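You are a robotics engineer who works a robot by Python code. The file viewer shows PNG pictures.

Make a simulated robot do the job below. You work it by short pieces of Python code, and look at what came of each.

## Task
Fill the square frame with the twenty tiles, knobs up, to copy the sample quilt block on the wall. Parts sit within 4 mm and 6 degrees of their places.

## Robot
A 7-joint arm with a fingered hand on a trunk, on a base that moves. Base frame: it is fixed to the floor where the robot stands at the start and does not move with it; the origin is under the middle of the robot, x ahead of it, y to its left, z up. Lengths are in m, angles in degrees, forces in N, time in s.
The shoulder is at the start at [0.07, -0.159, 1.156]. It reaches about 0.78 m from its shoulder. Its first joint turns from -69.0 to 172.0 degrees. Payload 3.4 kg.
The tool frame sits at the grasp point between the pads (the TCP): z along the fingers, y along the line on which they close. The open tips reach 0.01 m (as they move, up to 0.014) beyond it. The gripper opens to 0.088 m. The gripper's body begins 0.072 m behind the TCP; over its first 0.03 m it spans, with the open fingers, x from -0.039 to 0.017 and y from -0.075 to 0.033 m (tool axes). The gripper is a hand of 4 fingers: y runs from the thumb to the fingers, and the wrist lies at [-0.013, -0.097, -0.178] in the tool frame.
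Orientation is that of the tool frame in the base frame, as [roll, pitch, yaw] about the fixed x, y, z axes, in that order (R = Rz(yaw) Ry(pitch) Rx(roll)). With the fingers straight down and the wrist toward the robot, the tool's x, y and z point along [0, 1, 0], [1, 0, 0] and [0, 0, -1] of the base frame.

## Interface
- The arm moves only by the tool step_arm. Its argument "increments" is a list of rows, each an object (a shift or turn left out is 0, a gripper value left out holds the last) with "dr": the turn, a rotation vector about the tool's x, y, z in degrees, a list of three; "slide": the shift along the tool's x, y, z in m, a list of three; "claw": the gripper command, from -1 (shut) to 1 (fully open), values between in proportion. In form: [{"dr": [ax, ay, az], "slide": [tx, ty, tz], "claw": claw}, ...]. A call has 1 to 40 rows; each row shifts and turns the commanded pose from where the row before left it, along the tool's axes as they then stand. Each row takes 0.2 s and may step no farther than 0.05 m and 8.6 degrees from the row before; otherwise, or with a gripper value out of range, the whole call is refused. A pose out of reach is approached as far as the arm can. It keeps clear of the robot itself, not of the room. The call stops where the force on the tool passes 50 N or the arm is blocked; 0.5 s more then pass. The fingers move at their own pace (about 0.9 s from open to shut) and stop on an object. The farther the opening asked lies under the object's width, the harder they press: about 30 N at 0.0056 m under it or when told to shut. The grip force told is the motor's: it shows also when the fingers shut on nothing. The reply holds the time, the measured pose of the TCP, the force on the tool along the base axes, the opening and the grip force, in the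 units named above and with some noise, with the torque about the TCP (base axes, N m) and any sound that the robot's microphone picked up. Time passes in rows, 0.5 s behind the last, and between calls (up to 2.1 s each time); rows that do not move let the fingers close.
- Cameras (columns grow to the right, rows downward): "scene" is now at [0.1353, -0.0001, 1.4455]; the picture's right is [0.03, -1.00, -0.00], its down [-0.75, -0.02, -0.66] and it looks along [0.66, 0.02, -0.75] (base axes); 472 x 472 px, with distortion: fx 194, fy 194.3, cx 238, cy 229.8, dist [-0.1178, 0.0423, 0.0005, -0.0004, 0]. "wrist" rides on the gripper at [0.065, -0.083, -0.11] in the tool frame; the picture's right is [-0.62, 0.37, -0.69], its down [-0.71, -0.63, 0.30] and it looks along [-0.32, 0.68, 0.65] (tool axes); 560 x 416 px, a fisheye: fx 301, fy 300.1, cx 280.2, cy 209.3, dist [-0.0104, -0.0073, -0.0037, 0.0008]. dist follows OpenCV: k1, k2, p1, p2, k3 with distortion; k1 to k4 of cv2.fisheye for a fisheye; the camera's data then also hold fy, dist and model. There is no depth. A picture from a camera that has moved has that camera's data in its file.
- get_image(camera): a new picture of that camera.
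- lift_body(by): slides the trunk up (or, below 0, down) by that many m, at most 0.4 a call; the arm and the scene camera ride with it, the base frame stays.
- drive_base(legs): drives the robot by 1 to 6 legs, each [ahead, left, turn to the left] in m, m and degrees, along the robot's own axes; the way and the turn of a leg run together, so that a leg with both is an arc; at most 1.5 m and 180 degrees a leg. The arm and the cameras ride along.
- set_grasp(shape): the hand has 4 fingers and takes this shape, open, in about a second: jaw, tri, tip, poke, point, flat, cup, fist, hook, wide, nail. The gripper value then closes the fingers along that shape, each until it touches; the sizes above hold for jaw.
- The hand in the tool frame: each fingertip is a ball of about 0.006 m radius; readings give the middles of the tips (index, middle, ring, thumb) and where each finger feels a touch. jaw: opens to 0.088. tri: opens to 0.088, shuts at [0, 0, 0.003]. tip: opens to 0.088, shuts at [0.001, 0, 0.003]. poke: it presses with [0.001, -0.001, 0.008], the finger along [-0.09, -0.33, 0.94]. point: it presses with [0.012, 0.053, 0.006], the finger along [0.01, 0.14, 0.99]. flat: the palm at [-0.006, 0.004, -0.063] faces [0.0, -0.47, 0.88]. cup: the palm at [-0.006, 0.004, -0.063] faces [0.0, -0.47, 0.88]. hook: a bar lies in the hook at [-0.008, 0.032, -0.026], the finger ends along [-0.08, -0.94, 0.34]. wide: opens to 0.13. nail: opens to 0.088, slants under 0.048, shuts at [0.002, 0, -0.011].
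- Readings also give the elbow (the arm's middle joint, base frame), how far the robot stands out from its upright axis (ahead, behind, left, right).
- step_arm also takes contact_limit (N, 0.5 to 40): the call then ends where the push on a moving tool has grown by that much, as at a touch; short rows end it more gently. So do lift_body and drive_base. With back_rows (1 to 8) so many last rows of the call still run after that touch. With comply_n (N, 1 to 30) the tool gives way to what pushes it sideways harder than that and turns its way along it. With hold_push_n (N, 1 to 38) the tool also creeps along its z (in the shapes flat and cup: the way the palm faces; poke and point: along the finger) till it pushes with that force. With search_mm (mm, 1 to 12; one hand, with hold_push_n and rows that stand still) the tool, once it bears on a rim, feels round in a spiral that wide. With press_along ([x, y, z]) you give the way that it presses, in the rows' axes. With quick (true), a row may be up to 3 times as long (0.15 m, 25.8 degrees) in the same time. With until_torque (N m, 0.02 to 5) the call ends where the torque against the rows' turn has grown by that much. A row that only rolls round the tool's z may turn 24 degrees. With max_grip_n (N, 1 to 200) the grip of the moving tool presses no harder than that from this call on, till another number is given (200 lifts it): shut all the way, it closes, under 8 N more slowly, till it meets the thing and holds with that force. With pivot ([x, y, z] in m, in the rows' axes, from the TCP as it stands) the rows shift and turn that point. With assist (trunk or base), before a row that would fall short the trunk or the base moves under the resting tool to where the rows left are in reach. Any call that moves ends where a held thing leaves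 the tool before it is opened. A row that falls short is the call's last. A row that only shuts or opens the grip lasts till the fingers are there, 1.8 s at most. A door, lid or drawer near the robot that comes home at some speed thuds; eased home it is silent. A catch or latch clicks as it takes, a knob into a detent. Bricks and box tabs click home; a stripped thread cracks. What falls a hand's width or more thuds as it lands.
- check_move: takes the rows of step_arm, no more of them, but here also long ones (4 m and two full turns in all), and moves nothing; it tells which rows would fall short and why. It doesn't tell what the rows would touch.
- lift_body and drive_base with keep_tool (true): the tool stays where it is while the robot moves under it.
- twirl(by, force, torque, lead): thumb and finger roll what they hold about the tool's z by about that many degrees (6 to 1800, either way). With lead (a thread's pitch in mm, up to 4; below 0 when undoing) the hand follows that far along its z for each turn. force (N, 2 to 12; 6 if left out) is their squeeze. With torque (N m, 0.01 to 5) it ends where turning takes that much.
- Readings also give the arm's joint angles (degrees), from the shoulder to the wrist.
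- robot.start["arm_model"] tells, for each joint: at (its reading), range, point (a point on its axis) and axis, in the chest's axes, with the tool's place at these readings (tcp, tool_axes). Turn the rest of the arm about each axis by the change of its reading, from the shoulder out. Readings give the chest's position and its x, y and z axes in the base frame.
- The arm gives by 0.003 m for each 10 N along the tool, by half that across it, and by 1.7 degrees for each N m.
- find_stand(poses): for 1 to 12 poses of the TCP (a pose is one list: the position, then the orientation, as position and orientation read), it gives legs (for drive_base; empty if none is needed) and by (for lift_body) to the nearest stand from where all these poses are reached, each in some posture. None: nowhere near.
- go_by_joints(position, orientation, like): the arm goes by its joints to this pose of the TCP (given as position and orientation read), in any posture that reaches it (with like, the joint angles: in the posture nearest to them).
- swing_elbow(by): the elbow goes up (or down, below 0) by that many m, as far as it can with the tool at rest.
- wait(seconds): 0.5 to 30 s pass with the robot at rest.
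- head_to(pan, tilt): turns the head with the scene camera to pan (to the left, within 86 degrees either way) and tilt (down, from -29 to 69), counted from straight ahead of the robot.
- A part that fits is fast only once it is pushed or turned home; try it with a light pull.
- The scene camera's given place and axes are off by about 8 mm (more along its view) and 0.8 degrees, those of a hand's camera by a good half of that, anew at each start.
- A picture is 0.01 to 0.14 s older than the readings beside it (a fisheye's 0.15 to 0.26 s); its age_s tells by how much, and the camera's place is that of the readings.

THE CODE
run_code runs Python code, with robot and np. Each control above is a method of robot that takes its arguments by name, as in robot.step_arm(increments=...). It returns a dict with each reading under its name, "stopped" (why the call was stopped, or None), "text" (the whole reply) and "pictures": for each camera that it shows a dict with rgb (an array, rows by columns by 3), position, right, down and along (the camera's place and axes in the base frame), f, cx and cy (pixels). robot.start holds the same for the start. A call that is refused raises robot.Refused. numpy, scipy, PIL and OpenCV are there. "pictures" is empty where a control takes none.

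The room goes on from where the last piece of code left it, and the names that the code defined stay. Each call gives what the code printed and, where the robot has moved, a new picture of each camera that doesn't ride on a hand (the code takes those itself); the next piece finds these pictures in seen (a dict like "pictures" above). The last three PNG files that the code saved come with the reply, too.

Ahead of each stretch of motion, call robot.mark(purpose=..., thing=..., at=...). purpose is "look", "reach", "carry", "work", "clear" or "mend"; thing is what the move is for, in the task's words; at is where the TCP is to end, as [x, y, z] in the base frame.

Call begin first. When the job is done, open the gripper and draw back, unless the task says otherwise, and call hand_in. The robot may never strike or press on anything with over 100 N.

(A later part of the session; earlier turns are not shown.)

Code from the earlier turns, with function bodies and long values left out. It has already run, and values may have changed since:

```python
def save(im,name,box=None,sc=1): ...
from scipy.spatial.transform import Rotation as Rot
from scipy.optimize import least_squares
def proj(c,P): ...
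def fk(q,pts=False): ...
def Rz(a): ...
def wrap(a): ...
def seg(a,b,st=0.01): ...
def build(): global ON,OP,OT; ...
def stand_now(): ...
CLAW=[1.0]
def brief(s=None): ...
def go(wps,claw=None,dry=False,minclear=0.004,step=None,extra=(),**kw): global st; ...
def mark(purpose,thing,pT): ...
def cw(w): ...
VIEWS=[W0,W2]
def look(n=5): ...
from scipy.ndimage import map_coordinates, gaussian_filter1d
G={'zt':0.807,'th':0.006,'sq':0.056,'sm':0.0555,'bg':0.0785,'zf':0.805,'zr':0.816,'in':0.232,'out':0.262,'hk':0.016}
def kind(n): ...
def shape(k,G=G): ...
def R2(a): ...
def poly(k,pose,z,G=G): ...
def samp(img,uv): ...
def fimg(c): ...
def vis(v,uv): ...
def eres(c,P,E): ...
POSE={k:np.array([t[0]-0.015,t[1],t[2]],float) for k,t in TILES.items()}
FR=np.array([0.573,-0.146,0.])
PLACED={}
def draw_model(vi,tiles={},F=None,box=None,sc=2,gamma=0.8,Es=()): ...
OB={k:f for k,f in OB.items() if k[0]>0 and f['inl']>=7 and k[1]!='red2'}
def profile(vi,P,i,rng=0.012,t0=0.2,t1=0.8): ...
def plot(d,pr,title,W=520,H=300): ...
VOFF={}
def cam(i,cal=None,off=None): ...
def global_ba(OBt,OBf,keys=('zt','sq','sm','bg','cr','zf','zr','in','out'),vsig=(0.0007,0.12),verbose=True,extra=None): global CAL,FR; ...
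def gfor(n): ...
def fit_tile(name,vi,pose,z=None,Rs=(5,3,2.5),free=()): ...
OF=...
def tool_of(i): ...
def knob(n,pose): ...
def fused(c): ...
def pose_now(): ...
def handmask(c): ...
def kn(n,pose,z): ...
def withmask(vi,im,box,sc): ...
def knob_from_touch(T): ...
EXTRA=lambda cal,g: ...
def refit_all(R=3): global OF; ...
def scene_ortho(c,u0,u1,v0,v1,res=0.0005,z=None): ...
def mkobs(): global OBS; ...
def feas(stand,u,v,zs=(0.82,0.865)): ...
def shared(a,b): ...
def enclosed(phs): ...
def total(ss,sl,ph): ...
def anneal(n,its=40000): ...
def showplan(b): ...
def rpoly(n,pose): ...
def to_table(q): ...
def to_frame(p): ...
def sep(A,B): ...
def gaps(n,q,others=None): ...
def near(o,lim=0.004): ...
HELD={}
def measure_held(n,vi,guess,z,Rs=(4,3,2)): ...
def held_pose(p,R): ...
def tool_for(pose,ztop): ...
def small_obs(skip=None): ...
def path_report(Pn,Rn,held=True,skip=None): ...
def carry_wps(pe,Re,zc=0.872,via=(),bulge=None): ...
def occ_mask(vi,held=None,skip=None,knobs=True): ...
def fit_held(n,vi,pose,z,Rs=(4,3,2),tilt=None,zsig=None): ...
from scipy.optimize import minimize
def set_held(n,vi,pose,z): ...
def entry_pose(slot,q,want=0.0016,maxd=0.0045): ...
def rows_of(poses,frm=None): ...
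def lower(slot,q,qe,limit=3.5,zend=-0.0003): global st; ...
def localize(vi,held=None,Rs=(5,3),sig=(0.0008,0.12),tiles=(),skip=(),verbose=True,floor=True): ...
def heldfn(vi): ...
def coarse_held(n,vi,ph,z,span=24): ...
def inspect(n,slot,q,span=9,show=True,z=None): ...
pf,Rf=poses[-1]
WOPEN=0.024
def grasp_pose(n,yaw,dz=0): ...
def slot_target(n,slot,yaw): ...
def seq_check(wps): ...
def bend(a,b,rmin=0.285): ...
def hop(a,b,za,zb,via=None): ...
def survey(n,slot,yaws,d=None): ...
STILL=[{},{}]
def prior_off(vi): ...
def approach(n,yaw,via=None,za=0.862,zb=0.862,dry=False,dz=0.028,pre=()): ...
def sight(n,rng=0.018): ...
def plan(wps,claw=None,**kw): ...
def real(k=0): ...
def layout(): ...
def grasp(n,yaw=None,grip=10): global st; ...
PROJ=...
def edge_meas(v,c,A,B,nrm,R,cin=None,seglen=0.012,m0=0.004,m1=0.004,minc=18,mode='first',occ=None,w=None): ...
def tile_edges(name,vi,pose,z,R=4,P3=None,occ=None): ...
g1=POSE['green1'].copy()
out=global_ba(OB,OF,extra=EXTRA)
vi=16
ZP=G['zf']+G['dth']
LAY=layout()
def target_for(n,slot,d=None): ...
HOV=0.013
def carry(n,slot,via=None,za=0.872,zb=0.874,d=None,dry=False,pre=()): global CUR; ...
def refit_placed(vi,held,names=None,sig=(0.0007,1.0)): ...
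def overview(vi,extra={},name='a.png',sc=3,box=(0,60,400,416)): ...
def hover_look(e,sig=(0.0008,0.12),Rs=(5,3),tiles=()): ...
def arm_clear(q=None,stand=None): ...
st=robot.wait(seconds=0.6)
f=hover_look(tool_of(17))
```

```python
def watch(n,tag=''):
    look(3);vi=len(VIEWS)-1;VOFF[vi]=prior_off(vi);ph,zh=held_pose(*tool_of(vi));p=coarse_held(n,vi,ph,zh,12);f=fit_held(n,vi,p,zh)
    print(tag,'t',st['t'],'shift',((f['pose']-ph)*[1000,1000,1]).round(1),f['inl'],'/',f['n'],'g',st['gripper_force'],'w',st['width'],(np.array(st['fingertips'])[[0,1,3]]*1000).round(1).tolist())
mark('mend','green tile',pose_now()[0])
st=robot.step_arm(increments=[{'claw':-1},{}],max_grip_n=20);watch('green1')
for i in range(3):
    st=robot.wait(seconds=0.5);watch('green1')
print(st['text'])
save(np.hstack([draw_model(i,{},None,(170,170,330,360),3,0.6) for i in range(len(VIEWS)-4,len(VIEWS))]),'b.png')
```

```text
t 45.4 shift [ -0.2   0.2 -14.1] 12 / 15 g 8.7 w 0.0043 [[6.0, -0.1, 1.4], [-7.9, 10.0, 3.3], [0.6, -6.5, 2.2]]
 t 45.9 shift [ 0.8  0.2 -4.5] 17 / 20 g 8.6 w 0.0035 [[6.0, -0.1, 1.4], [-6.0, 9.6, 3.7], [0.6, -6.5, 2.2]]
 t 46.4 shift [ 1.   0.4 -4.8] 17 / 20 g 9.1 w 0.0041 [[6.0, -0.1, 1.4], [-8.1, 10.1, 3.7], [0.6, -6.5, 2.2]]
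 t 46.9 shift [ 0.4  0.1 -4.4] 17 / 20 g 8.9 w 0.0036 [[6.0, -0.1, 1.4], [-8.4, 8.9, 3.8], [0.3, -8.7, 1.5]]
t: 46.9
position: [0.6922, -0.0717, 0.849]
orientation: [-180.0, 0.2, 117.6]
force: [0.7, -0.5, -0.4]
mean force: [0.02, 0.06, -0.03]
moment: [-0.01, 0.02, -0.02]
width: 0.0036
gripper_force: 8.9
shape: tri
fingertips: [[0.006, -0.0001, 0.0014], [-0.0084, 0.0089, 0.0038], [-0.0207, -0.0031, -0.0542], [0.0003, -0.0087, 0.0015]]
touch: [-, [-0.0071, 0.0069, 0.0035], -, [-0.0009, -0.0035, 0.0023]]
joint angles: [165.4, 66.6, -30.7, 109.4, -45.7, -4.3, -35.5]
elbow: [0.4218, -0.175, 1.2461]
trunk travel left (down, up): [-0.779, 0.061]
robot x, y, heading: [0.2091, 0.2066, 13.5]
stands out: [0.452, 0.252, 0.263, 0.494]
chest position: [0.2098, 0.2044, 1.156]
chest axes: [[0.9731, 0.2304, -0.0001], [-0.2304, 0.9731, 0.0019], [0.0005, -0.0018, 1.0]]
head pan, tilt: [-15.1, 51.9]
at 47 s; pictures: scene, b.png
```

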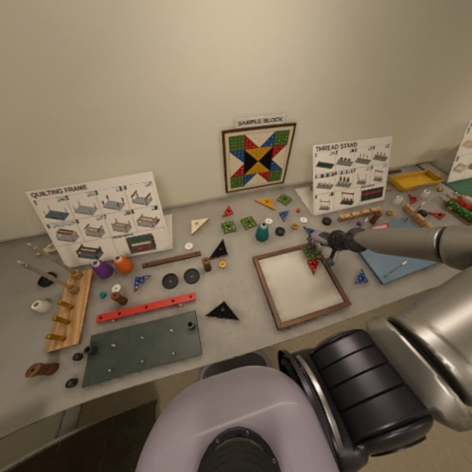

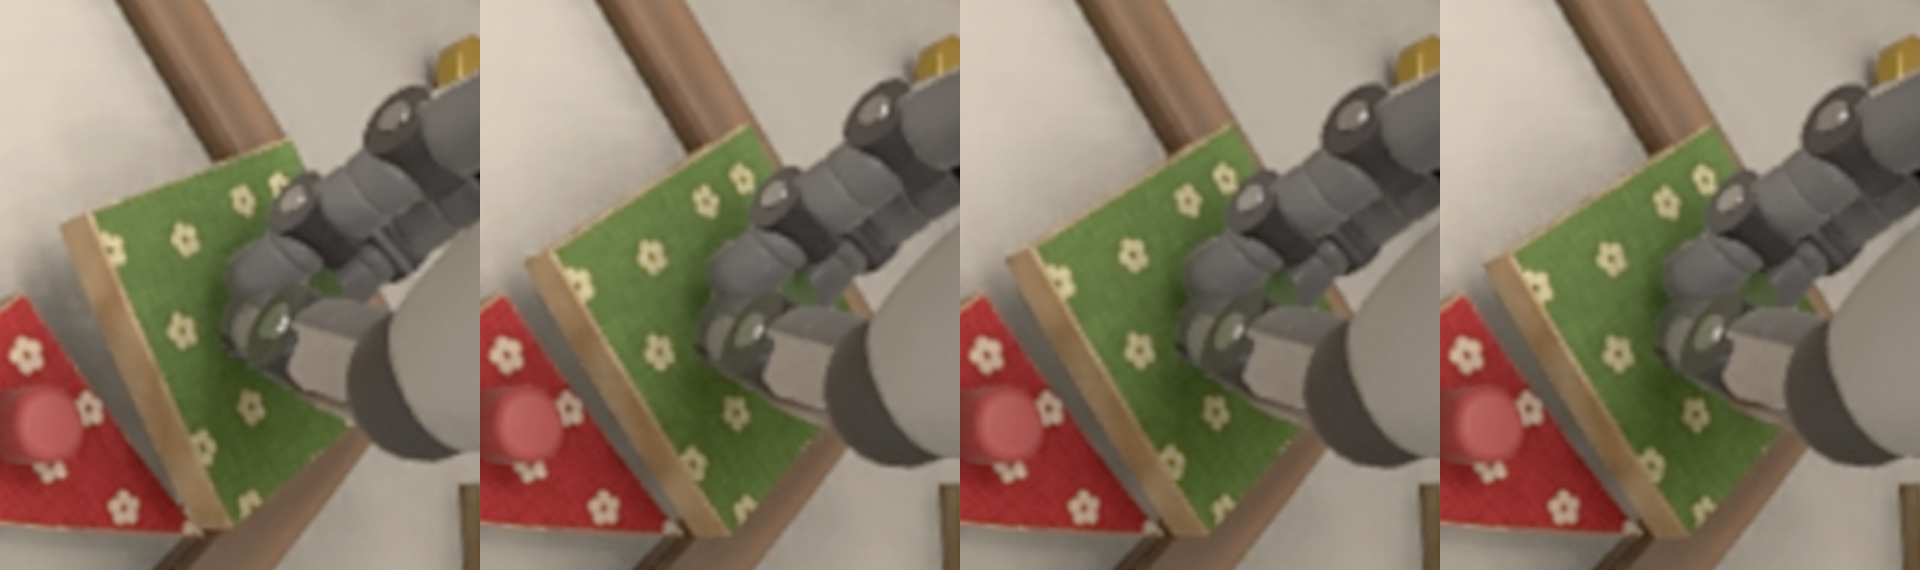

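```python
print('before',tool_of(16)[0]);localize(16,None,tiles=('black2','green2','red2','cream1'),Rs=(4,3));print(tool_of(16)[0])
f=fit_tile('green1',16,POSE['green1'],Rs=(3,2.5),free=('s',));print(f['pose'],f['size'],f['inl'],f['n'],Rot.from_matrix(tool_of(16)[1]).inv().apply(np.r_[f['pose'][:2],G['zt']]-tool_of(16)[0]))
f=fit_tile('green1',15,out['green1'],Rs=(3,2.5),free=('s',));print(f['pose'],f['size'],f['inl'],f['n'])
P=poly('sq',POSE['green1'],G['zt']);rows=[]
f=fit_held('green1',16,POSE['green1'],G['zt']);P=f['P']
for i in range(4):
    try: d,pr,k,s_=profile(16,P,i,0.008,0.05,0.95);rows.append(plot(d,np.nan_to_num(pr)*1.2,'slope %.2f px/mm %.2f'%(k,s_)))
    except Exception: rows.append(np.zeros((300,520,3),np.uint8))
save(np.vstack([np.hstack(rows[:2]),np.hstack(rows[2:])]),'b.png')
save(draw_model(16,{'a':P},None,(175,200,315,355),8,0.6,f['E']),'a.png')
```

```text
before [0.7741 0.014  0.8208]
view 16 off [0.1 0.5 0.1] [ 0.17 -0.06  0.02] nF {'floor': 0, 'itop': 0, 'otop': 0} nT 103 mad 0.06
[0.7751 0.015  0.8205]
[  0.7767   0.0112 -14.9389] 0.05516483205391408 21 21 [-0.0038  0.0017  0.0122]
[  0.7761   0.0117 -11.4349] 0.05440962955080819 26 26
at 47 s; pictures: b.png, a.png
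```

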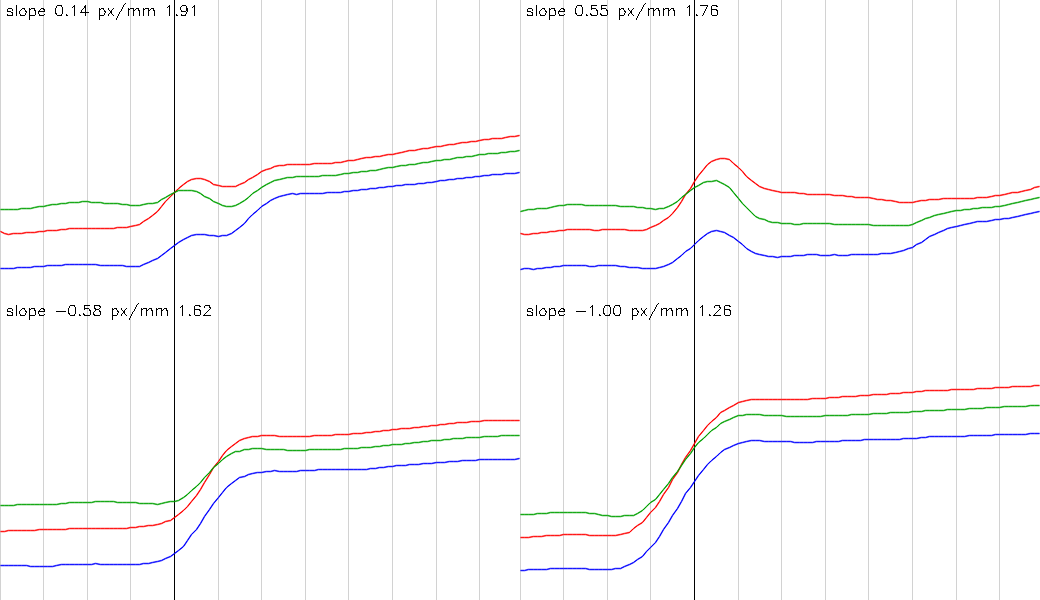

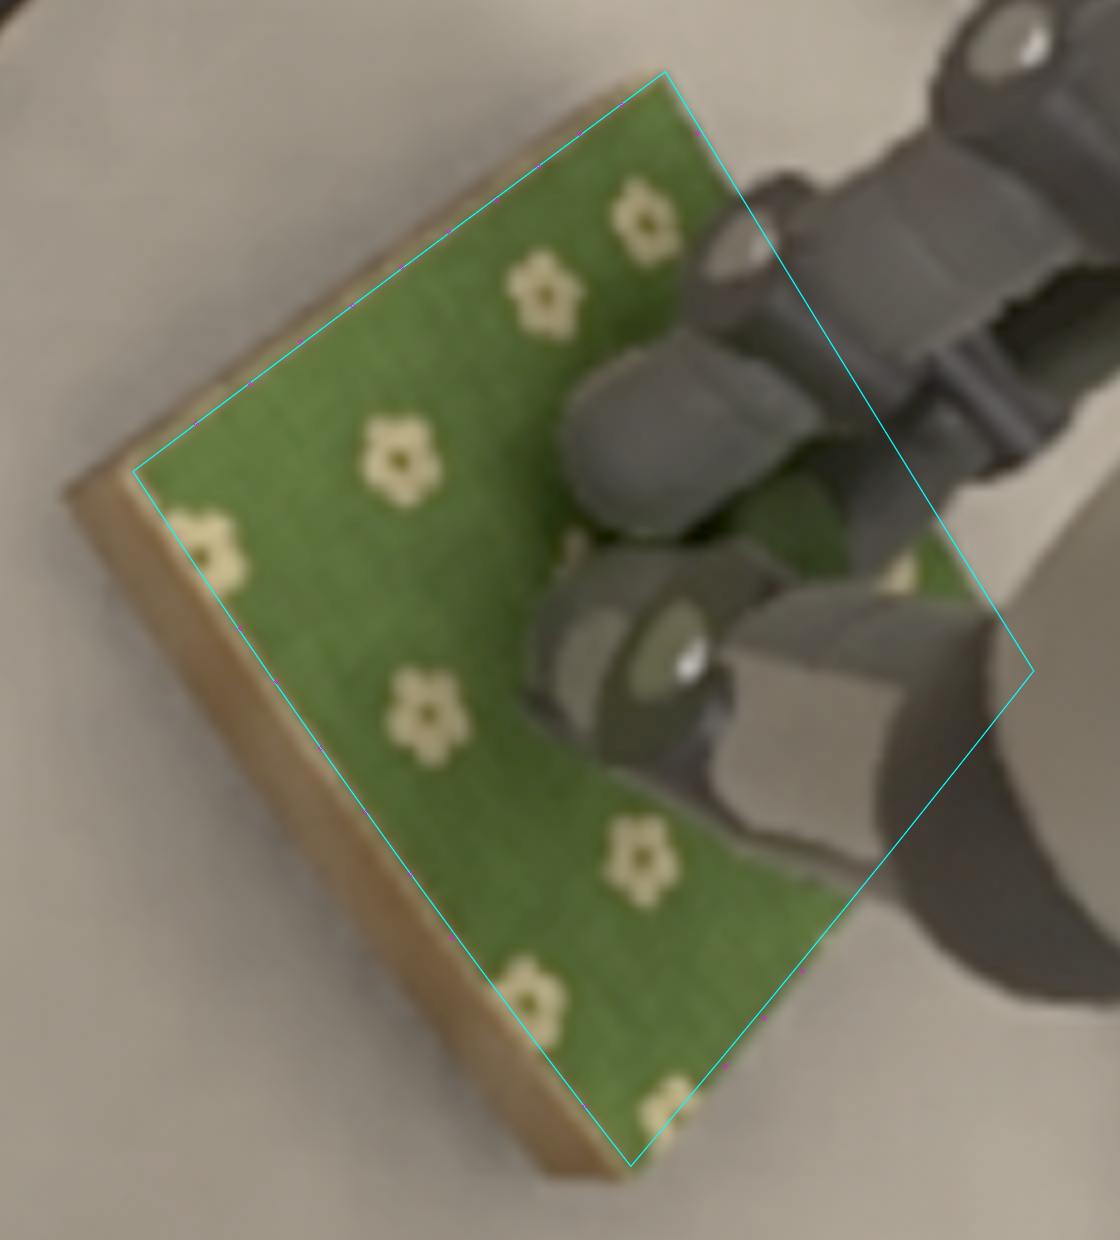

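```python
f=fit_held('green1',16,POSE['green1'],G['zt']);set_held('green1',16,f['pose'],G['zt'])
f=hover_look(tool_of(18))
vi=len(VIEWS)-1;ph,zh=held_pose(*tool_of(vi))
for tl,zs in[(3,0.0004),(3,0.002)]:
    ft=fit_held('green1',vi,ph,zh,tilt=tl,zsig=zs);print(((ft['pose']-ph)*[1000,1000,1]).round(2),ft['dz'],ft['tilt'],ft['r'].round(1))
def descend(qe,h1=0.0,limit=2.5,q=None,hs=0.002):
    global st,pf,Rf
    p0,R0_=pose_now();h=held_pose(p0,R0_)[1]-ZP;Te=to_table(qe)
    seq=[(Te,min(h-0.001,0.012)),(Te,0.0102),(Te,0.0085),(Te,0.0055),(Te,0.003)]
    if q is not None and np.linalg.norm(q[:2]-qe[:2])>0.0004: T=to_table(q);seq+=[((T+Te)/2,hs),(T,hs*0.8)]
    else: T=Te;seq+=[(T,0.0012)]
    seq+=[(T,h1)]
    poses=[tool_for(a,ZP+b) for a,b in seq];rows=rows_of(poses)
    e=robot.check_move(increments=rows).get('would fall short');assert e is None,e
    st=robot.step_arm(increments=rows+STILL,contact_limit=limit);brief();pf,Rf=poses[-1]
mark('carry','green tile',tool_for(to_table(CUR['q']),ZP)[0])
qe=CUR['qe']+[0,0.001,0]
descend(qe,q=CUR['q']+[0,0.0003,0])
f=inspect('green1','green_TR',CUR['q'],span=12)
```

```text
view 23 off [-0.9  0.   0.1] [0.06 0.03 0.04] nF {'floor': 17, 'itop': 0, 'otop': 19} nT 28 mad 0.08
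refit {'red_R': ([0.1, 0.0, 0.0], 27, 28)}
arrive err [ 0.2 -0.  -0. ] fused [ 0.6 -1.   0.2] height 14.7 shift in hand [ 0.6 -0.7 -3.6] 17 / 20 tilt [-0.2  3.1] dz 2.0
target [ 0.0859 -0.0859  0.    ] {'wT': 0.6, 'wR': 0.6, 'red_R': 0.9} entry [-0.2  1.   0. ] {'wT': 0.75, 'wR': 1.57, 'red_R': 0.75}
[-1.76  0.34 -0.38] 0.0016078161154787077 [-0.2688  4.7548] [-0.3  0.1 -0.4  0.1  0.1 -0.   0.1  0.1 -0.3 -0.   0.   0.1  0.  -0.1 -0.1  0.   0.2 -0.2 -0.  -0.2  0.3 -0.2]
[-1.79  0.35 -0.32] 0.002168282685716872 [-0.0628  3.201 ] [ 0.1 -0.1  0.2 -0.3 -0.3  0.2  0.1  0.  -0.  -0.1 -0.   0.2 -0.2 -0.1 -0.   0.1 -0.1  0.  -0.2 -0.2  0.1  0.2 -0. ]
t 50.7 p [ 0.6567 -0.2309  0.8345] yaw 17.80 z [ 0.001 -0.003 -1.   ] F [-1.1, 0.8, -0.5] w 0.0035 g 10.6 q [164.9, 70.8, -29.3, 106.6, -42.2, -7.4, -44.6] STOP stopped in row 10: the force on the tool changed by as much as was asked; the commanded pose now lies on the row's line, as far along as the tool got
    {'mean force': [-0.86, 0.83, 1.23], 'touch': [None, [-0.0072, 0.0067, 0.0029], None, [-0.0018, -0.0031, 0.0017]], "joints allow a turn about the tool's z of": [100.0, -40.0], 'stopped in row 10': "the force on the tool changed by as much as was asked; the commanded pose now lies on the row's line, as far along as the tool got"}
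view 24 off [ 0.2  0.4 -1. ] [0.01 0.03 0.08] nF {'floor': 17, 'itop': 0, 'otop': 17} nT 21 mad 0.09
tool err [0.2 0.  0.2] -0.08 height 0.2 turn in hand 0.3 ERR [-0.13 -0.12  0.26] 14 / 21 {'wT': 0.6, 'wR': 0.36, 'red_R': 0.89}
at 51 s; pictures: scene, a.png
```

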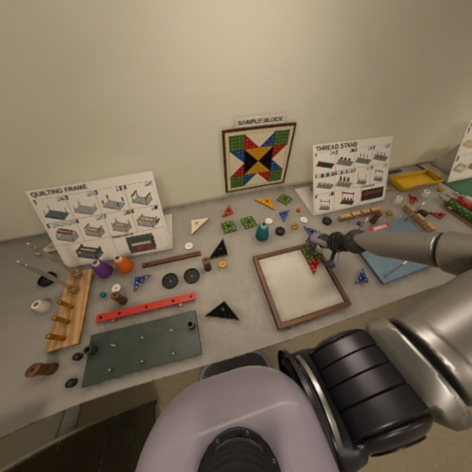

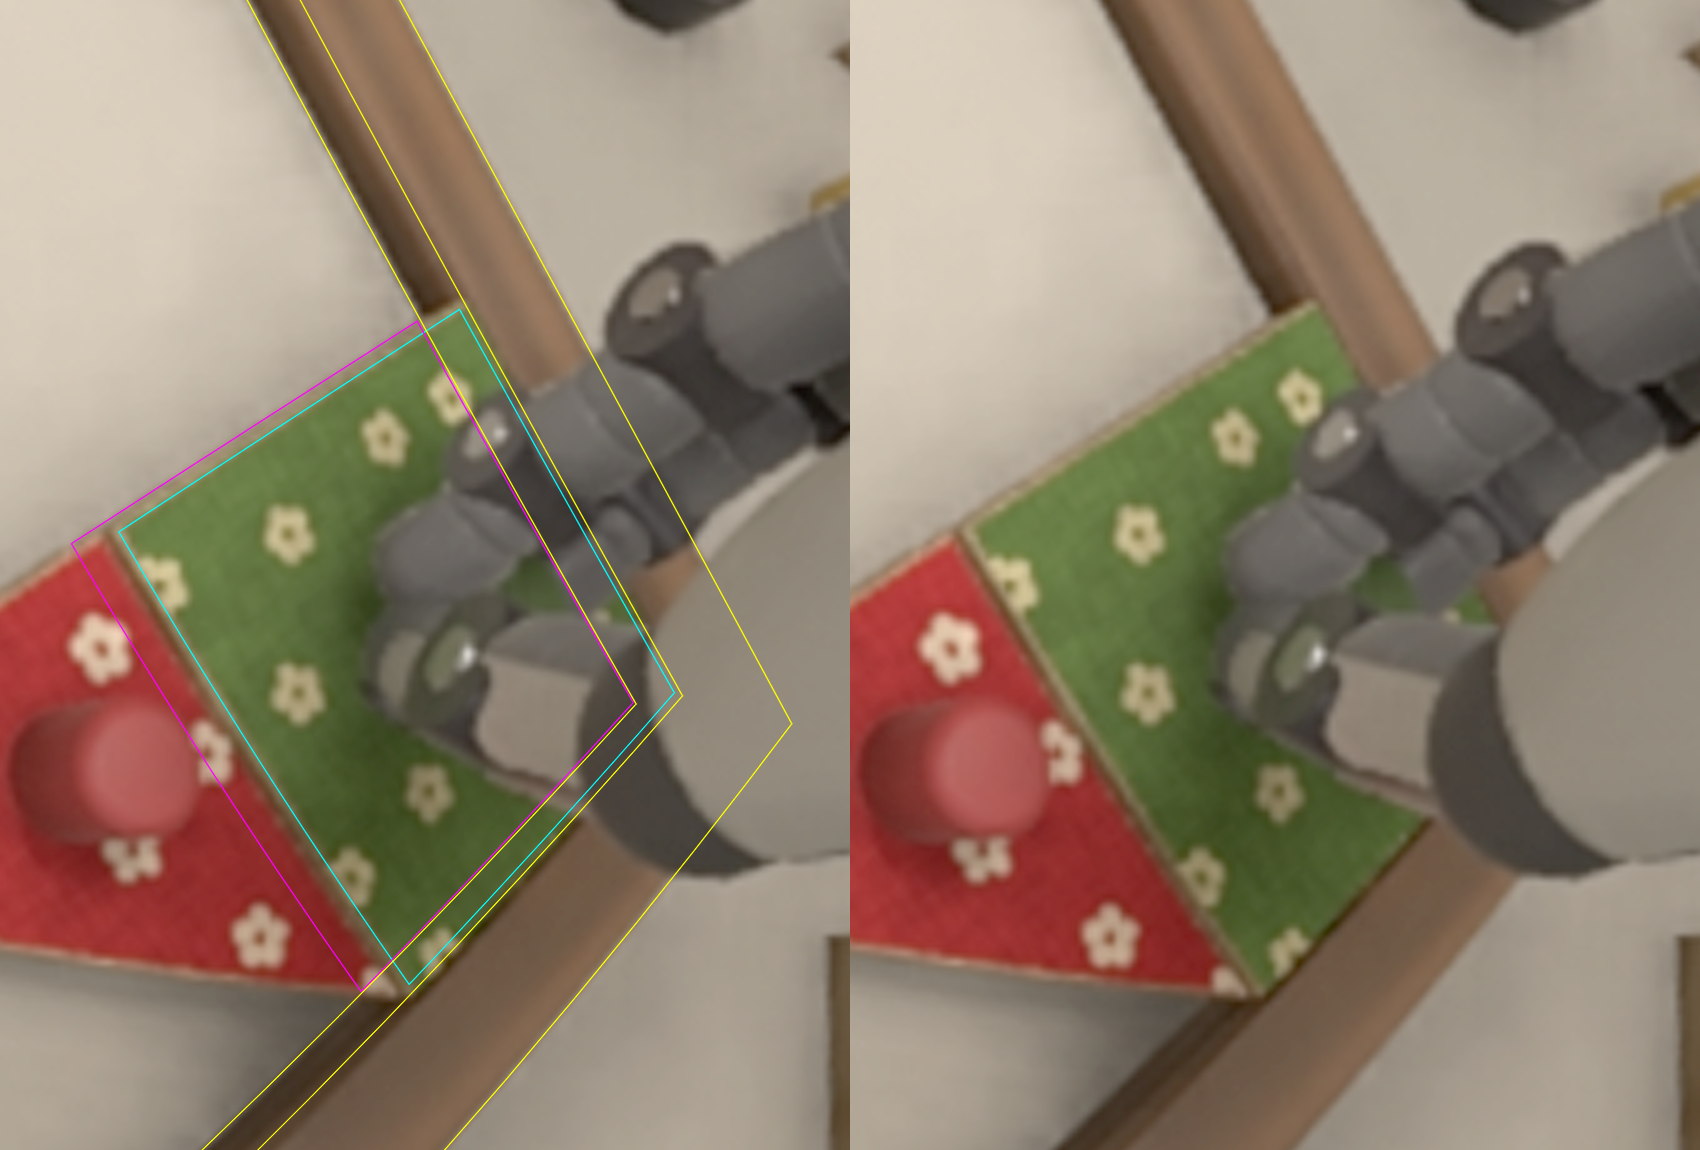

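```python
def release(w=None):
    global st
    n,slot=CUR['n'],CUR['slot'];w=WOPEN if w is None else w
    mark('clear',n[:-1]+' tile',pose_now()[0]+[0,0,0.035])
    st=robot.step_arm(increments=[{'claw':cw(w)}]);CLAW[0]=cw(w);brief()
    look();vi=len(VIEWS)-1;VOFF[vi]=prior_off(vi);OF[vi],_=localize(vi,heldfn(vi));ph,zh=held_pose(*tool_of(vi))
    p=coarse_held(n,vi,ph,ZP,6);f=fit_held(n,vi,p,ZP);q=to_frame(f['pose'])
    print('released ERR',(wrap(q-CUR['q'])*[1000,1000,1]).round(2),f['inl'],'/',f['n'],f['sides'],near(gaps(slot,q)),'refit',refit_placed(vi,(n,f['pose'],ZP)))
    PLACED[slot]=q;HELD.clear();overview(vi,box=(60,100,400,416));return f
f=release();print(f['r'].round(1),[e[0] for e in f['E']])
```

```text
t 52.1 p [ 0.657  -0.2315  0.8344] yaw 17.80 z [ 0.002 -0.005 -1.   ] F [0.2, -0.4, 0.3] w 0.026 g 0.0 q [164.8, 70.8, -29.3, 106.5, -42.2, -7.4, -44.5]  
    {'mean force': [-0.64, 0.38, 0.21], "joints allow a turn about the tool's z of": [100.0, -40.0]}
view 25 off [ 0.3  0.4 -0.8] [0.01 0.06 0.08] nF {'floor': 17, 'itop': 0, 'otop': 15} nT 21 mad 0.10
released ERR [ 0.66 -0.09  0.11] 17 / 19 2 {'wT': -0.11, 'wR': 0.46, 'red_R': 1.61} refit {'red_R': ([-0.2, -0.0, -0.4], 21, 21)}
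[-0.2  0.2  0.1  0.3 -0.2 -0.2  0.1 -0.1 -0.1  0.1  0.1  0.2 -0.2 -0.1 -0.2 -0.   0.  -1.2 -1.1] [0, 0, 0, 0, 0, 0, 0, 0, 0, 0, 1, 1, 1, 1, 1, 1, 1, 3, 3]
at 52 s; pictures: scene, a.png
```

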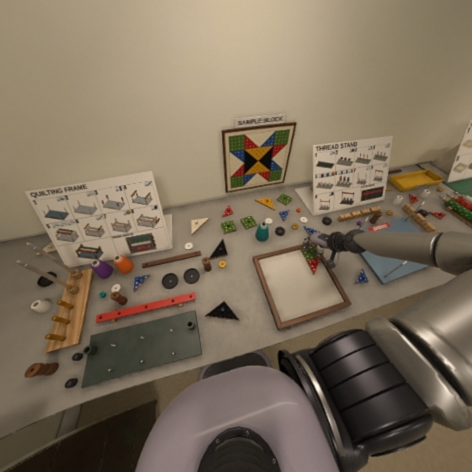

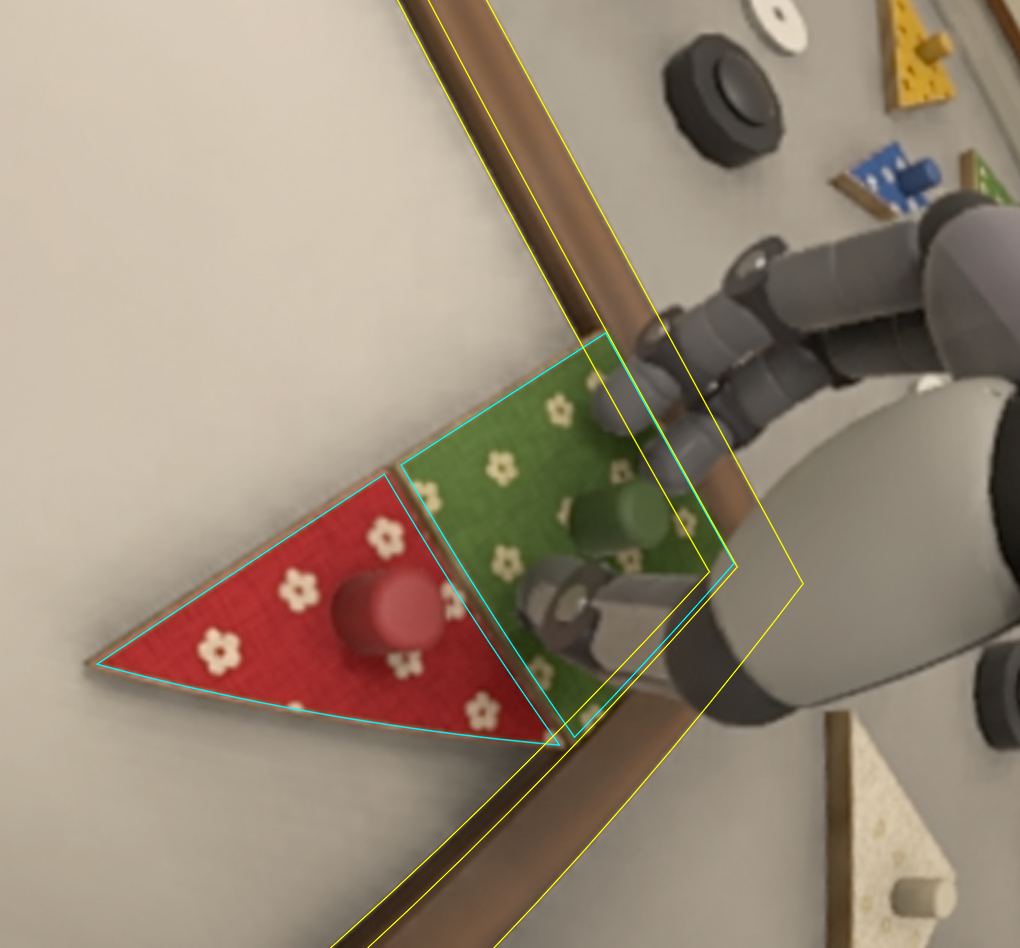

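```python
G['sq']=0.0547
p,R=pose_now();mark('clear','green tile',p+[0,0,0.035])
go([(p+[0,0,0.035],R)])
st=robot.set_grasp(shape='tip');CLAW[0]=1.0;brief();print(st['fingertips'],arm_clear())
a=look();vi=len(VIEWS)-1;VOFF[vi]=prior_off(vi);OF[vi],_=localize(vi)
print(refit_placed(vi,None,sig=(0.002,2)),{s:near(gaps(s,q)) for s,q in PLACED.items()})
for s in PLACED:
    f=fit_tile(s,vi,to_table(PLACED[s]),ZP,Rs=(3,2.5),free=('s',));print(s,to_frame(f['pose']),f['size'],f['inl'],f['n'])
overview(vi,box=(0,0,560,416),sc=2)
for n,s,ys in[('green2','green_BR',(0,20,40,60)),('green3','green_TL',(-40,0,40))]: survey(n,s,ys)
```

```text
t 53.4 p [ 0.6564 -0.2303  0.868 ] yaw 17.80 z [ 0.002 -0.005 -1.   ] F [0.5, -0.4, -0.6] w 0.026 g 0.1 q [169.9, 63.9, -33.1, 109.7, -25.3, -8.7, -56.7]  
    {"joints allow a turn about the tool's z of": [360.0, -160.0]}
t 54.3 p [ 0.6567 -0.2304  0.8683] yaw 17.80 z [ 0.002 -0.005 -1.   ] F [-1.0, 0.6, -0.4] w 0.0836 g 0.0 q [169.9, 63.9, -33.0, 109.7, -25.3, -8.8, -56.6]  
[[-0.0001, 0.0487, 0.0025], [-0.0069, -0.0034, -0.0369], [-0.0213, -0.0048, -0.0469], [-0.0002, -0.0489, 0.0022]] ('elbow', array([ 0.364, -0.264,  1.259]), 'fore 0.181 rodsR', 'upper 0.339')
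view 26 off [-0.5  0.5  0.7] [ 0.05 -0.02  0.07] nF {'floor': 16, 'itop': 0, 'otop': 26} nT 51 mad 0.10
{'red_R': ([0.1, 0.0, -0.1], 28, 29), 'green_TR': ([0.6, -0.1, -0.0], 17, 22)} {'red_R': {'wR': 1.16, 'green_TR': 2.51}, 'green_TR': {'wT': -0.68, 'wR': 0.35, 'red_R': 2.51}}
red_R [ 0.0381 -0.0766 45.1907] 0.0541781797750402 28 29
green_TR [ 0.0867 -0.0866 -0.0161] 0.05559910667511304 22 22
green2 green_BR turn -3
   0 (np.float64(0.076), np.str_('teal')) (31, np.float64(0.101), np.float64(0.487)) (11, np.float64(0.186), np.float64(0.282)) None
   20 (np.float64(0.063), np.str_('teal')) (27, np.float64(0.082), np.float64(0.495)) (18, np.float64(0.208), np.float64(0.312)) None
   40 (np.float64(0.057), np.str_('teal')) (23, np.float64(0.073), np.float64(0.515)) (25, np.float64(0.239), np.float64(0.341)) None
   60 (np.float64(0.053), np.str_('teal')) (25, np.float64(0.074), np.float64(0.543)) (32, np.float64(0.24), np.float64(0.366)) None
green3 green_TL turn -19
   -40 (np.float64(0.033), np.str_('teal')) (26, np.float64(0.085), np.float64(0.502)) (19, np.float64(0.171), np.float64(0.314)) None
   0 (np.float64(0.013), np.str_('teal')) (23, np.float64(0.065), np.float64(0.491)) (12, np.float64(0.141), np.float64(0.285)) None
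   40 (np.float64(0.018), np.str_('teal')) (27, np.float64(0.07), np.float64(0.529)) (17, np.float64(0.166), np.float64(0.308)) None
at 54 s; pictures: scene, a.png
```

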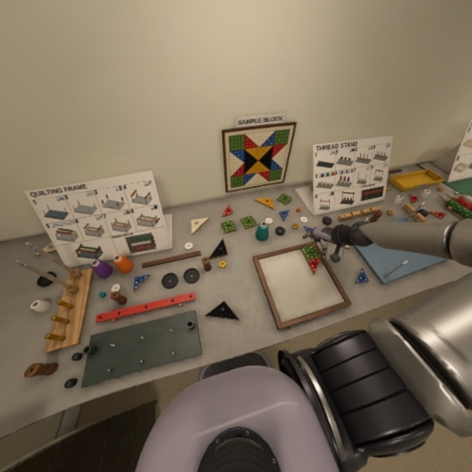

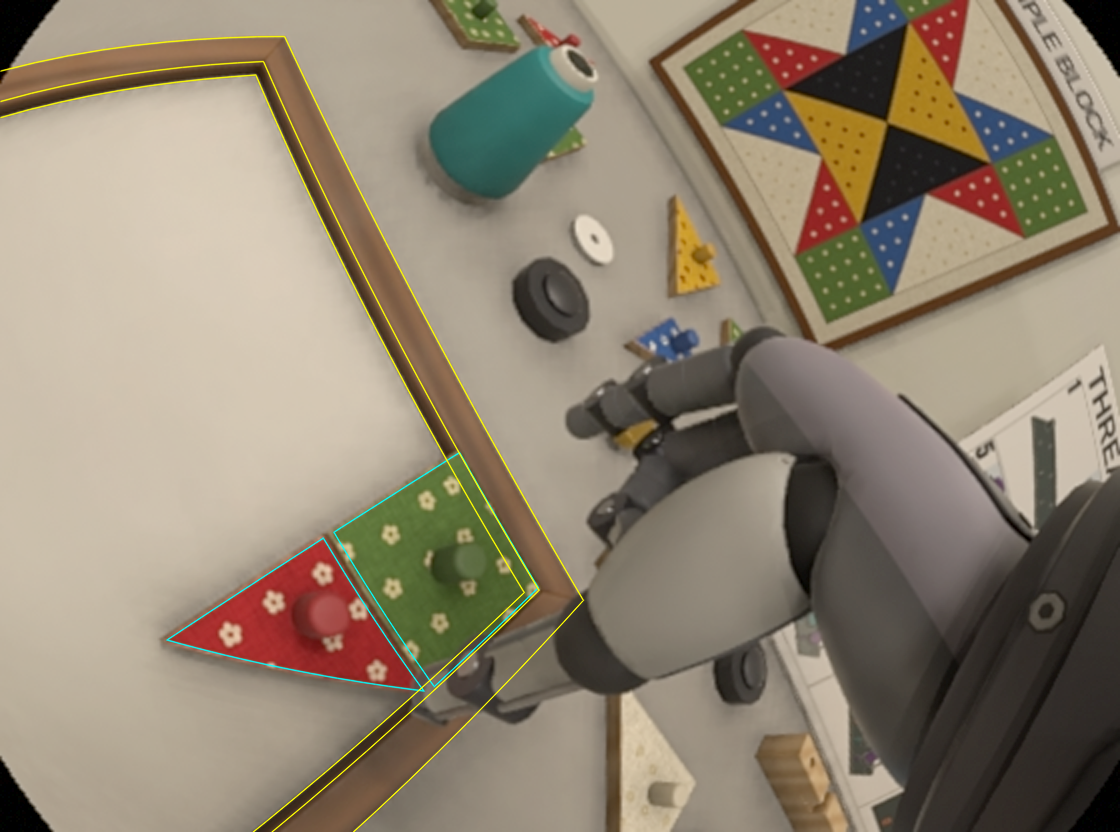

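```python
def multi_fit(s,views,pose,z,free=(1,1,1,1),R=3):
    k=kind(s);Es=[]
    for vi in views:
        f=fit_tile(s,vi,pose,z,Rs=(R,2.5),free=('s',));Es.append(f['E'])
    def P3(x):
        g=gfor(s);g[k]+=x[6];S=np.c_[shape(k,g),np.zeros(len(shape(k,g)))];return S@(Rot.from_rotvec([x[4],x[5],0],degrees=True).as_matrix()@Rz(x[2])).T+[x[0],x[1],z+x[3]]
    w=np.where(np.array(free)>0,[10,0.03,0.03,10],[1e5,100,100,1e5])
    r=least_squares(lambda x:np.concatenate([eres(cam(vi),P3(x),E) for vi,E in zip(views,Es)]+[x[3:]*w]),np.r_[pose,0,0,0,0],loss='soft_l1',f_scale=0.4,x_scale=[.001,.001,1,.001,1,1,.001])
    return to_frame(r.x[:3]),'dz %.2f'%(r.x[3]*1000),'tilt',r.x[4:6].round(1),'dsize %.2f'%(r.x[6]*1000),'rms %.2f'%np.sqrt(np.mean(r.fun**2))
print(multi_fit('green_TR',(25,26),to_table(PLACED['green_TR']),ZP,(1,0,0,1)))
print(multi_fit('green_TR',(25,26),to_table(PLACED['green_TR']),ZP))
print(multi_fit('red_R',(14,17,23,25,26),to_table(PLACED['red_R']),ZP,(1,0,0,1)))
print(multi_fit('red_R',(17,23,25,26),to_table(PLACED['red_R']),ZP,(1,0,0,1)))
print(ZP,G)
save(np.hstack([draw_model(26,{s:poly(kind(s),to_table(q),ZP) for s,q in PLACED.items()},None,(150,215,285,365),7,0.7),draw_model(26,{},None,(150,215,285,365),7,0.7)]),'a.png')
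P=poly('sq',to_table(PLACED['green_TR']),ZP);rows=[]
for i in range(4):
    try: d,pr,k,s_=profile(26,P,i,0.008,0.05,0.95);rows.append(plot(d,np.nan_to_num(pr)*1.2,'slope %.2f px/mm %.2f'%(k,s_)))
    except Exception: rows.append(np.zeros((300,520,3),np.uint8))
save(np.vstack([np.hstack(rows[:2]),np.hstack(rows[2:])]),'b.png')
```

```text
(array([ 0.0854, -0.086 , -0.1763]), 'dz 2.14', 'tilt', array([-0.,  0.]), 'dsize 0.08', 'rms 0.22')
(array([ 0.0856, -0.0866, -0.3657]), 'dz 1.98', 'tilt', array([-0.4,  1.7]), 'dsize 1.31', 'rms 0.21')
(array([ 0.038 , -0.0766, 45.3512]), 'dz 0.50', 'tilt', array([ 0., -0.]), 'dsize 0.38', 'rms 0.25')
(array([ 0.0374, -0.0761, 45.3506]), 'dz 2.24', 'tilt', array([0., 0.]), 'dsize -0.30', 'rms 0.22')
0.8216063908271135 {'zt': 0.8083300267122306, 'th': 0.006, 'sq': 0.0547, 'sm': 0.05366241602270948, 'bg': 0.07669631020839884, 'zf': 0.8133063908271135, 'zr': 0.8212546404789397, 'in': 0.22887168181515138, 'out': 0.26051173608127626, 'hk': 0.016, 'cr': 0.0022206054133841846, 'dth': 0.0083}
at 54 s; pictures: a.png, b.png
```

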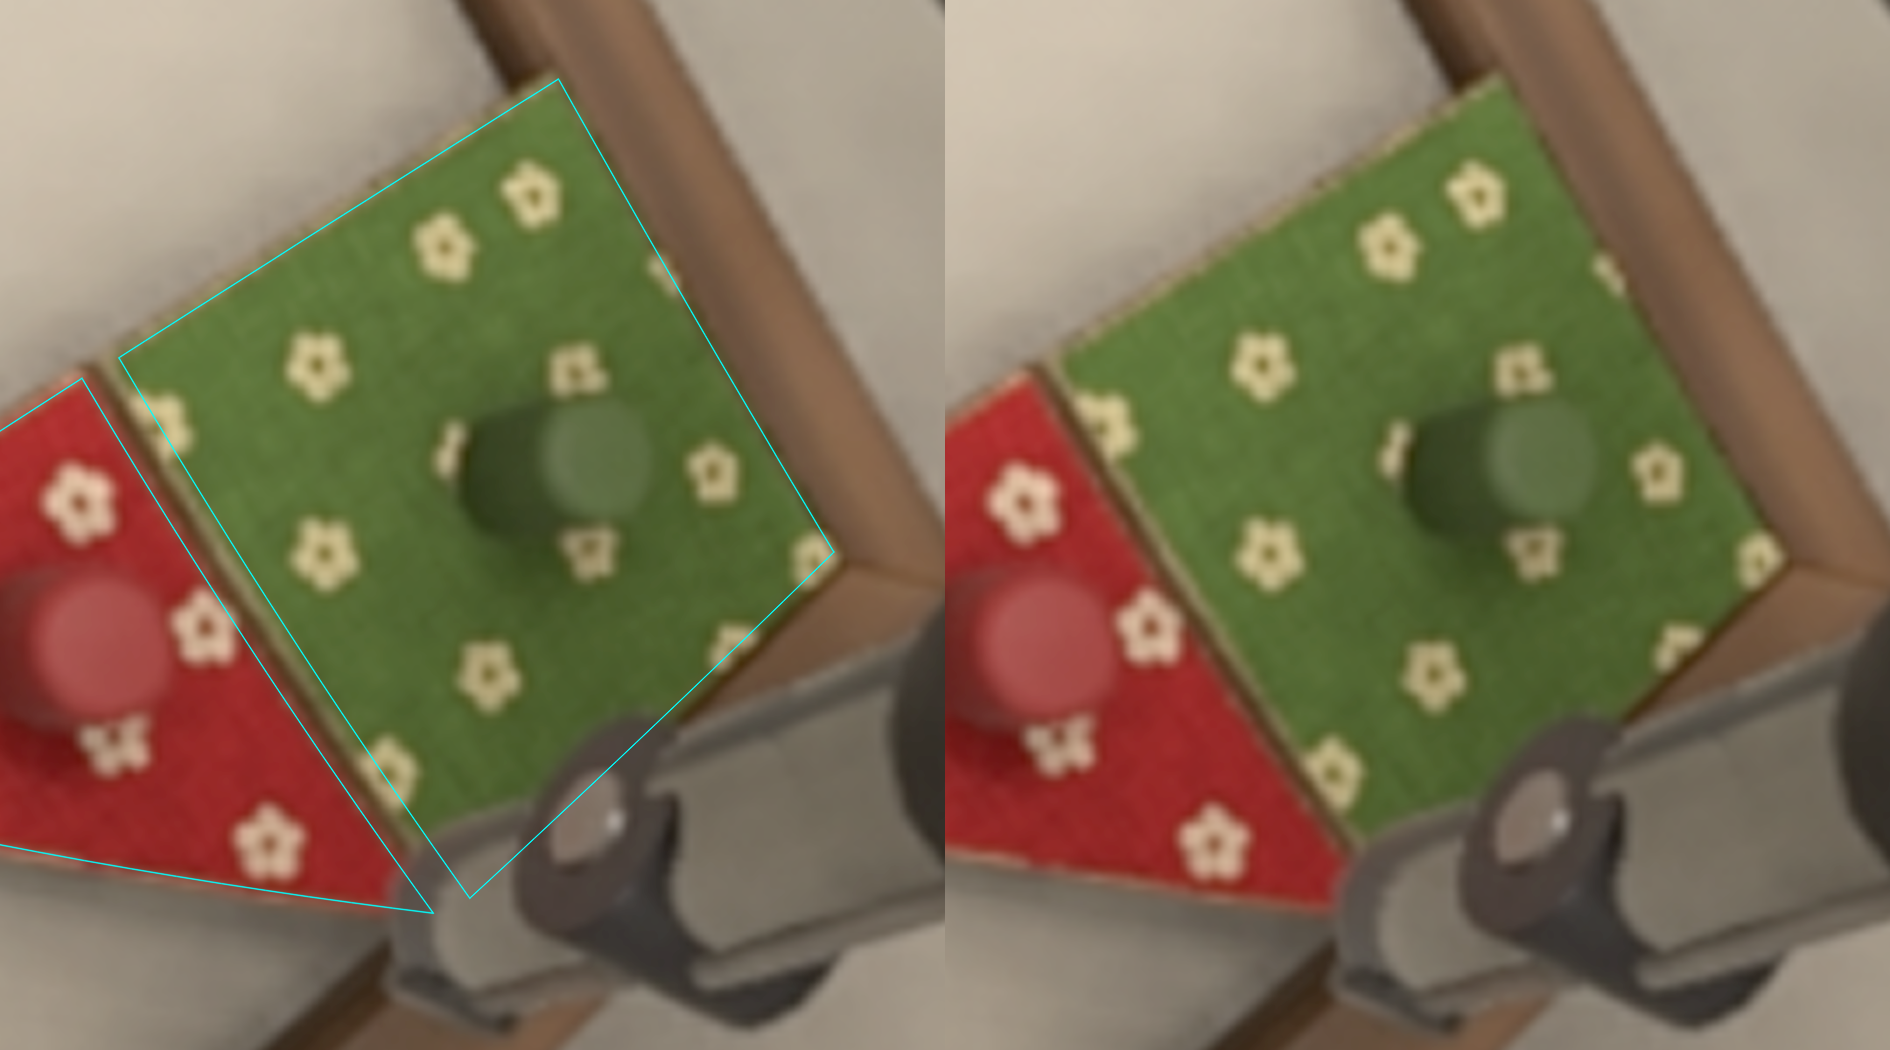

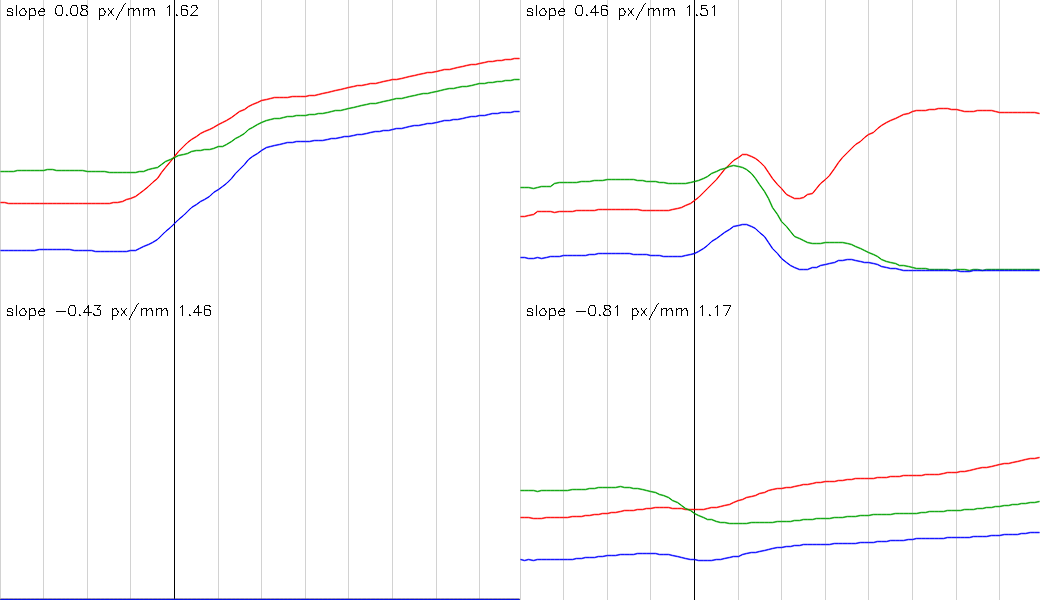

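```python
def edge_meas(v,c,A,B,nrm,R,cin=None,seglen=0.012,m0=0.004,m1=0.004,minc=18,mode='first',occ=None,w=None):
    img=fimg(v);L=np.linalg.norm(B-A);ns=max(1,int(round((L-m0-m1)/seglen)));Ri=R+(2 if w is not None else 0);ds=np.arange(-Ri,R+.01,0.25);out=[]
    tt=np.linspace(m0/L,1-m1/L,ns*15+1);tt=((tt[1:]+tt[:-1])/2).reshape(ns,15);P=A+tt[...,None]*(B-A)
    uv=proj(c,P);tg=proj(c,P+(B-A)*1e-3)-uv;tg/=np.linalg.norm(tg,axis=-1)[...,None];nn=np.stack([tg[...,1],-tg[...,0]],-1)
    nn*=np.sign(((proj(c,P+nrm*1e-4)-uv)*nn).sum(-1))[...,None]
    S=uv[:,:,None]+nn[:,:,None]*ds[:,None];ok=vis(v,S[:,:,(6 if w is not None else 0):]).all(-1)&((P-c['position'])@c['along']>0.02)
    if occ is not None: ok&=~occ(P)
    col=samp(img,S)
    if w is not None:
        inn=col[:,:,2:max(10,int((Ri-1.4)*4)) if R<3.1 else 12].mean(2);ch=(inn@w)/(inn.sum(-1)+5);ok&=ch>0.72*(cin@w)/(cin.sum()+5)
    for s in range(ns):
        if ok[s].sum()<8: continue
        pr=gaussian_filter1d(np.median(col[s][ok[s]],0),1.0 if w is not None else 1.5,axis=0,mode='nearest')
        if w is not None:
            sg=pr@w;lev=np.median(sg[:10]);d=None
            for it in range(2):
                b=np.nonzero(sg[4:]<0.5*lev)[0]
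                if not len(b) or b[0]==0: d=None;break
                i=b[0]+4;d=ds[i-1]+0.25*(sg[i-1]-0.5*lev)/(sg[i-1]-sg[i]);lev=sg[max(0,i-14):max(2,i-7)].mean()
            if d is None or lev<15: continue
            gi=lev
        else:
            g=np.gradient(np.linalg.norm(pr-cin,axis=1))*4 if mode=='first' else np.linalg.norm(np.gradient(pr,axis=0),axis=1)*4
            pk=[i for i in range(1,len(g)-1) if g[i]>=g[i-1] and g[i]>g[i+1] and g[i]>max(minc*0.4,(0.45 if mode=='first' else 0.999)*g[1:-1].max())]
            if not pk: continue
            i=pk[0];d=ds[i]+0.25*0.5*(g[i-1]-g[i+1])/(g[i-1]-2*g[i]+g[i+1]);gi=g[i]
        t=tt[s][ok[s]].mean();j=np.argmin(np.abs(tt[s]-t))
        out.append((tt[s,j],uv[s,j]+nn[s,j]*d,nn[s,j],gi))
    return out
PROJ['yel']=np.array([1,-0.3,-1.3])
POSE['green1']=out['green1'];POSE['green_TR@0']=to_table(PLACED['green_TR']);POSE['red_R@0']=to_table(PLACED['red_R'])
for vi in(25,26): OB[vi,'green_TR@0']={'pose':POSE['green_TR@0']}
for vi in(17,23,25,26): OB[vi,'red_R@0']={'pose':POSE['red_R@0']}
for n in('black2','green2','red2','cream1'): OB[16,n]={'pose':POSE[n]}
for n,vi in[('yellow1',26),('blue1',26),('cream2',26),('cream2',17),('yellow1',17),('blue2',10),('cream2',10),('blue2',12),('cream2',12)]:
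    f=fit_tile(n,vi,POSE[n],Rs=(4,3))
    if f and f['sides']>=2: OB[vi,n]=f
for k in(18,24,11,13): OF.pop(k,None)
for it in range(2):
    refit_all(2.5);OB={k:f for k,f in OB.items() if 'E' in f}
    out=global_ba(OB,OF,keys=('zt','sq','sm','bg','cr','zf','zr','in','out','dth'),extra=EXTRA);POSE.update(out)
for (i,n),f in OB.items(): print(i,n,f['inl'],'/',f['n'],'%.2f'%f['mad'],end=' | ')
ZP=G['zf']+G['dth'];LAY=layout()
for s in PLACED: PLACED[s]=to_frame(POSE[s+'@0'])
print();print(PLACED,{s:near(gaps(s,q)) for s,q in PLACED.items()})
```

```text
rms 0.14827026957477532 1474 CAL [ 1.6101 -1.2931  2.0594] [ 0.1276 -0.1468  0.0244] sd [0.27  0.269 0.367] [0.0768 0.059  0.0656]
FR [ 0.5748 -0.1468 -0.4222] {'zt': (0.8083, 0.0004), 'sq': (0.0546, 0.0002), 'sm': (0.054, 0.0001), 'bg': (0.0769, 0.0002), 'cr': (0.002, 0.0002), 'zf': (0.8134, 0.0004), 'zr': (0.8212, 0.0004), 'in': (0.2288, 0.0004), 'out': (0.2604, 0.0004), 'dth': (0.009, 0.0002)}
rms 0.14824946893393412 1477 CAL [ 1.6124 -1.2776  2.057 ] [ 0.133  -0.1485  0.0214] sd [0.2702 0.2688 0.3671] [0.0768 0.0591 0.0656]
FR [ 0.5748 -0.1468 -0.4174] {'zt': (0.8083, 0.0004), 'sq': (0.0546, 0.0002), 'sm': (0.054, 0.0001), 'bg': (0.0769, 0.0002), 'cr': (0.0021, 0.0002), 'zf': (0.8134, 0.0004), 'zr': (0.8212, 0.0004), 'in': (0.2288, 0.0004), 'out': (0.2604, 0.0004), 'dth': (0.009, 0.0002)}
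1 cream2 21 / 21 0.05 | 1 blue2 9 / 9 0.11 | 1 blue3 8 / 8 0.23 | 2 black2 18 / 18 0.30 | 2 cream2 14 / 14 0.06 | 2 red1 11 / 11 0.08 | 3 black2 23 / 24 0.29 | 3 cream1 17 / 18 0.08 | 3 red1 18 / 18 0.10 | 4 black1 45 / 45 0.07 | 4 red1 14 / 14 0.10 | 5 red1 13 / 14 0.06 | 5 black1 48 / 48 0.07 | 6 black1 48 / 48 0.06 | 7 black1 48 / 48 0.06 | 8 black1 48 / 48 0.07 | 9 blue2 19 / 19 0.08 | 9 cream2 28 / 30 0.06 | 14 red_R@0 9 / 9 0.05 | 15 green1 26 / 26 0.08 | 15 black2 47 / 47 0.05 | 15 green2 21 / 21 0.10 | 15 cream1 25 / 27 0.05 | 15 red2 13 / 13 0.10 | 25 green_TR@0 19 / 19 0.04 | 26 green_TR@0 22 / 23 0.08 | 17 red_R@0 29 / 29 0.05 | 23 red_R@0 29 / 29 0.07 | 25 red_R@0 29 / 29 0.06 | 26 red_R@0 28 / 28 0.06 | 16 black2 48 / 48 0.06 | 16 green2 23 / 24 0.10 | 16 red2 11 / 12 0.16 | 16 cream1 17 / 17 0.05 | 26 yellow1 15 / 15 0.11 | 26 cream2 17 / 17 0.06 | 17 cream2 19 / 20 0.08 | 17 yellow1 15 / 15 0.07 | 10 blue2 19 / 20 0.08 | 10 cream2 29 / 30 0.04 | 12 blue2 19 / 19 0.08 | 12 cream2 29 / 29 0.07 | 
{'red_R': array([ 0.0381, -0.0764, 45.3682]), 'green_TR': array([ 0.0862, -0.086 , -0.0469])} {'red_R': {'wR': 1.28, 'green_TR': 1.52}, 'green_TR': {'wT': 0.16, 'wR': 0.41, 'red_R': 1.52}}
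at 54 s; pictures: none, as the robot has not moved
```

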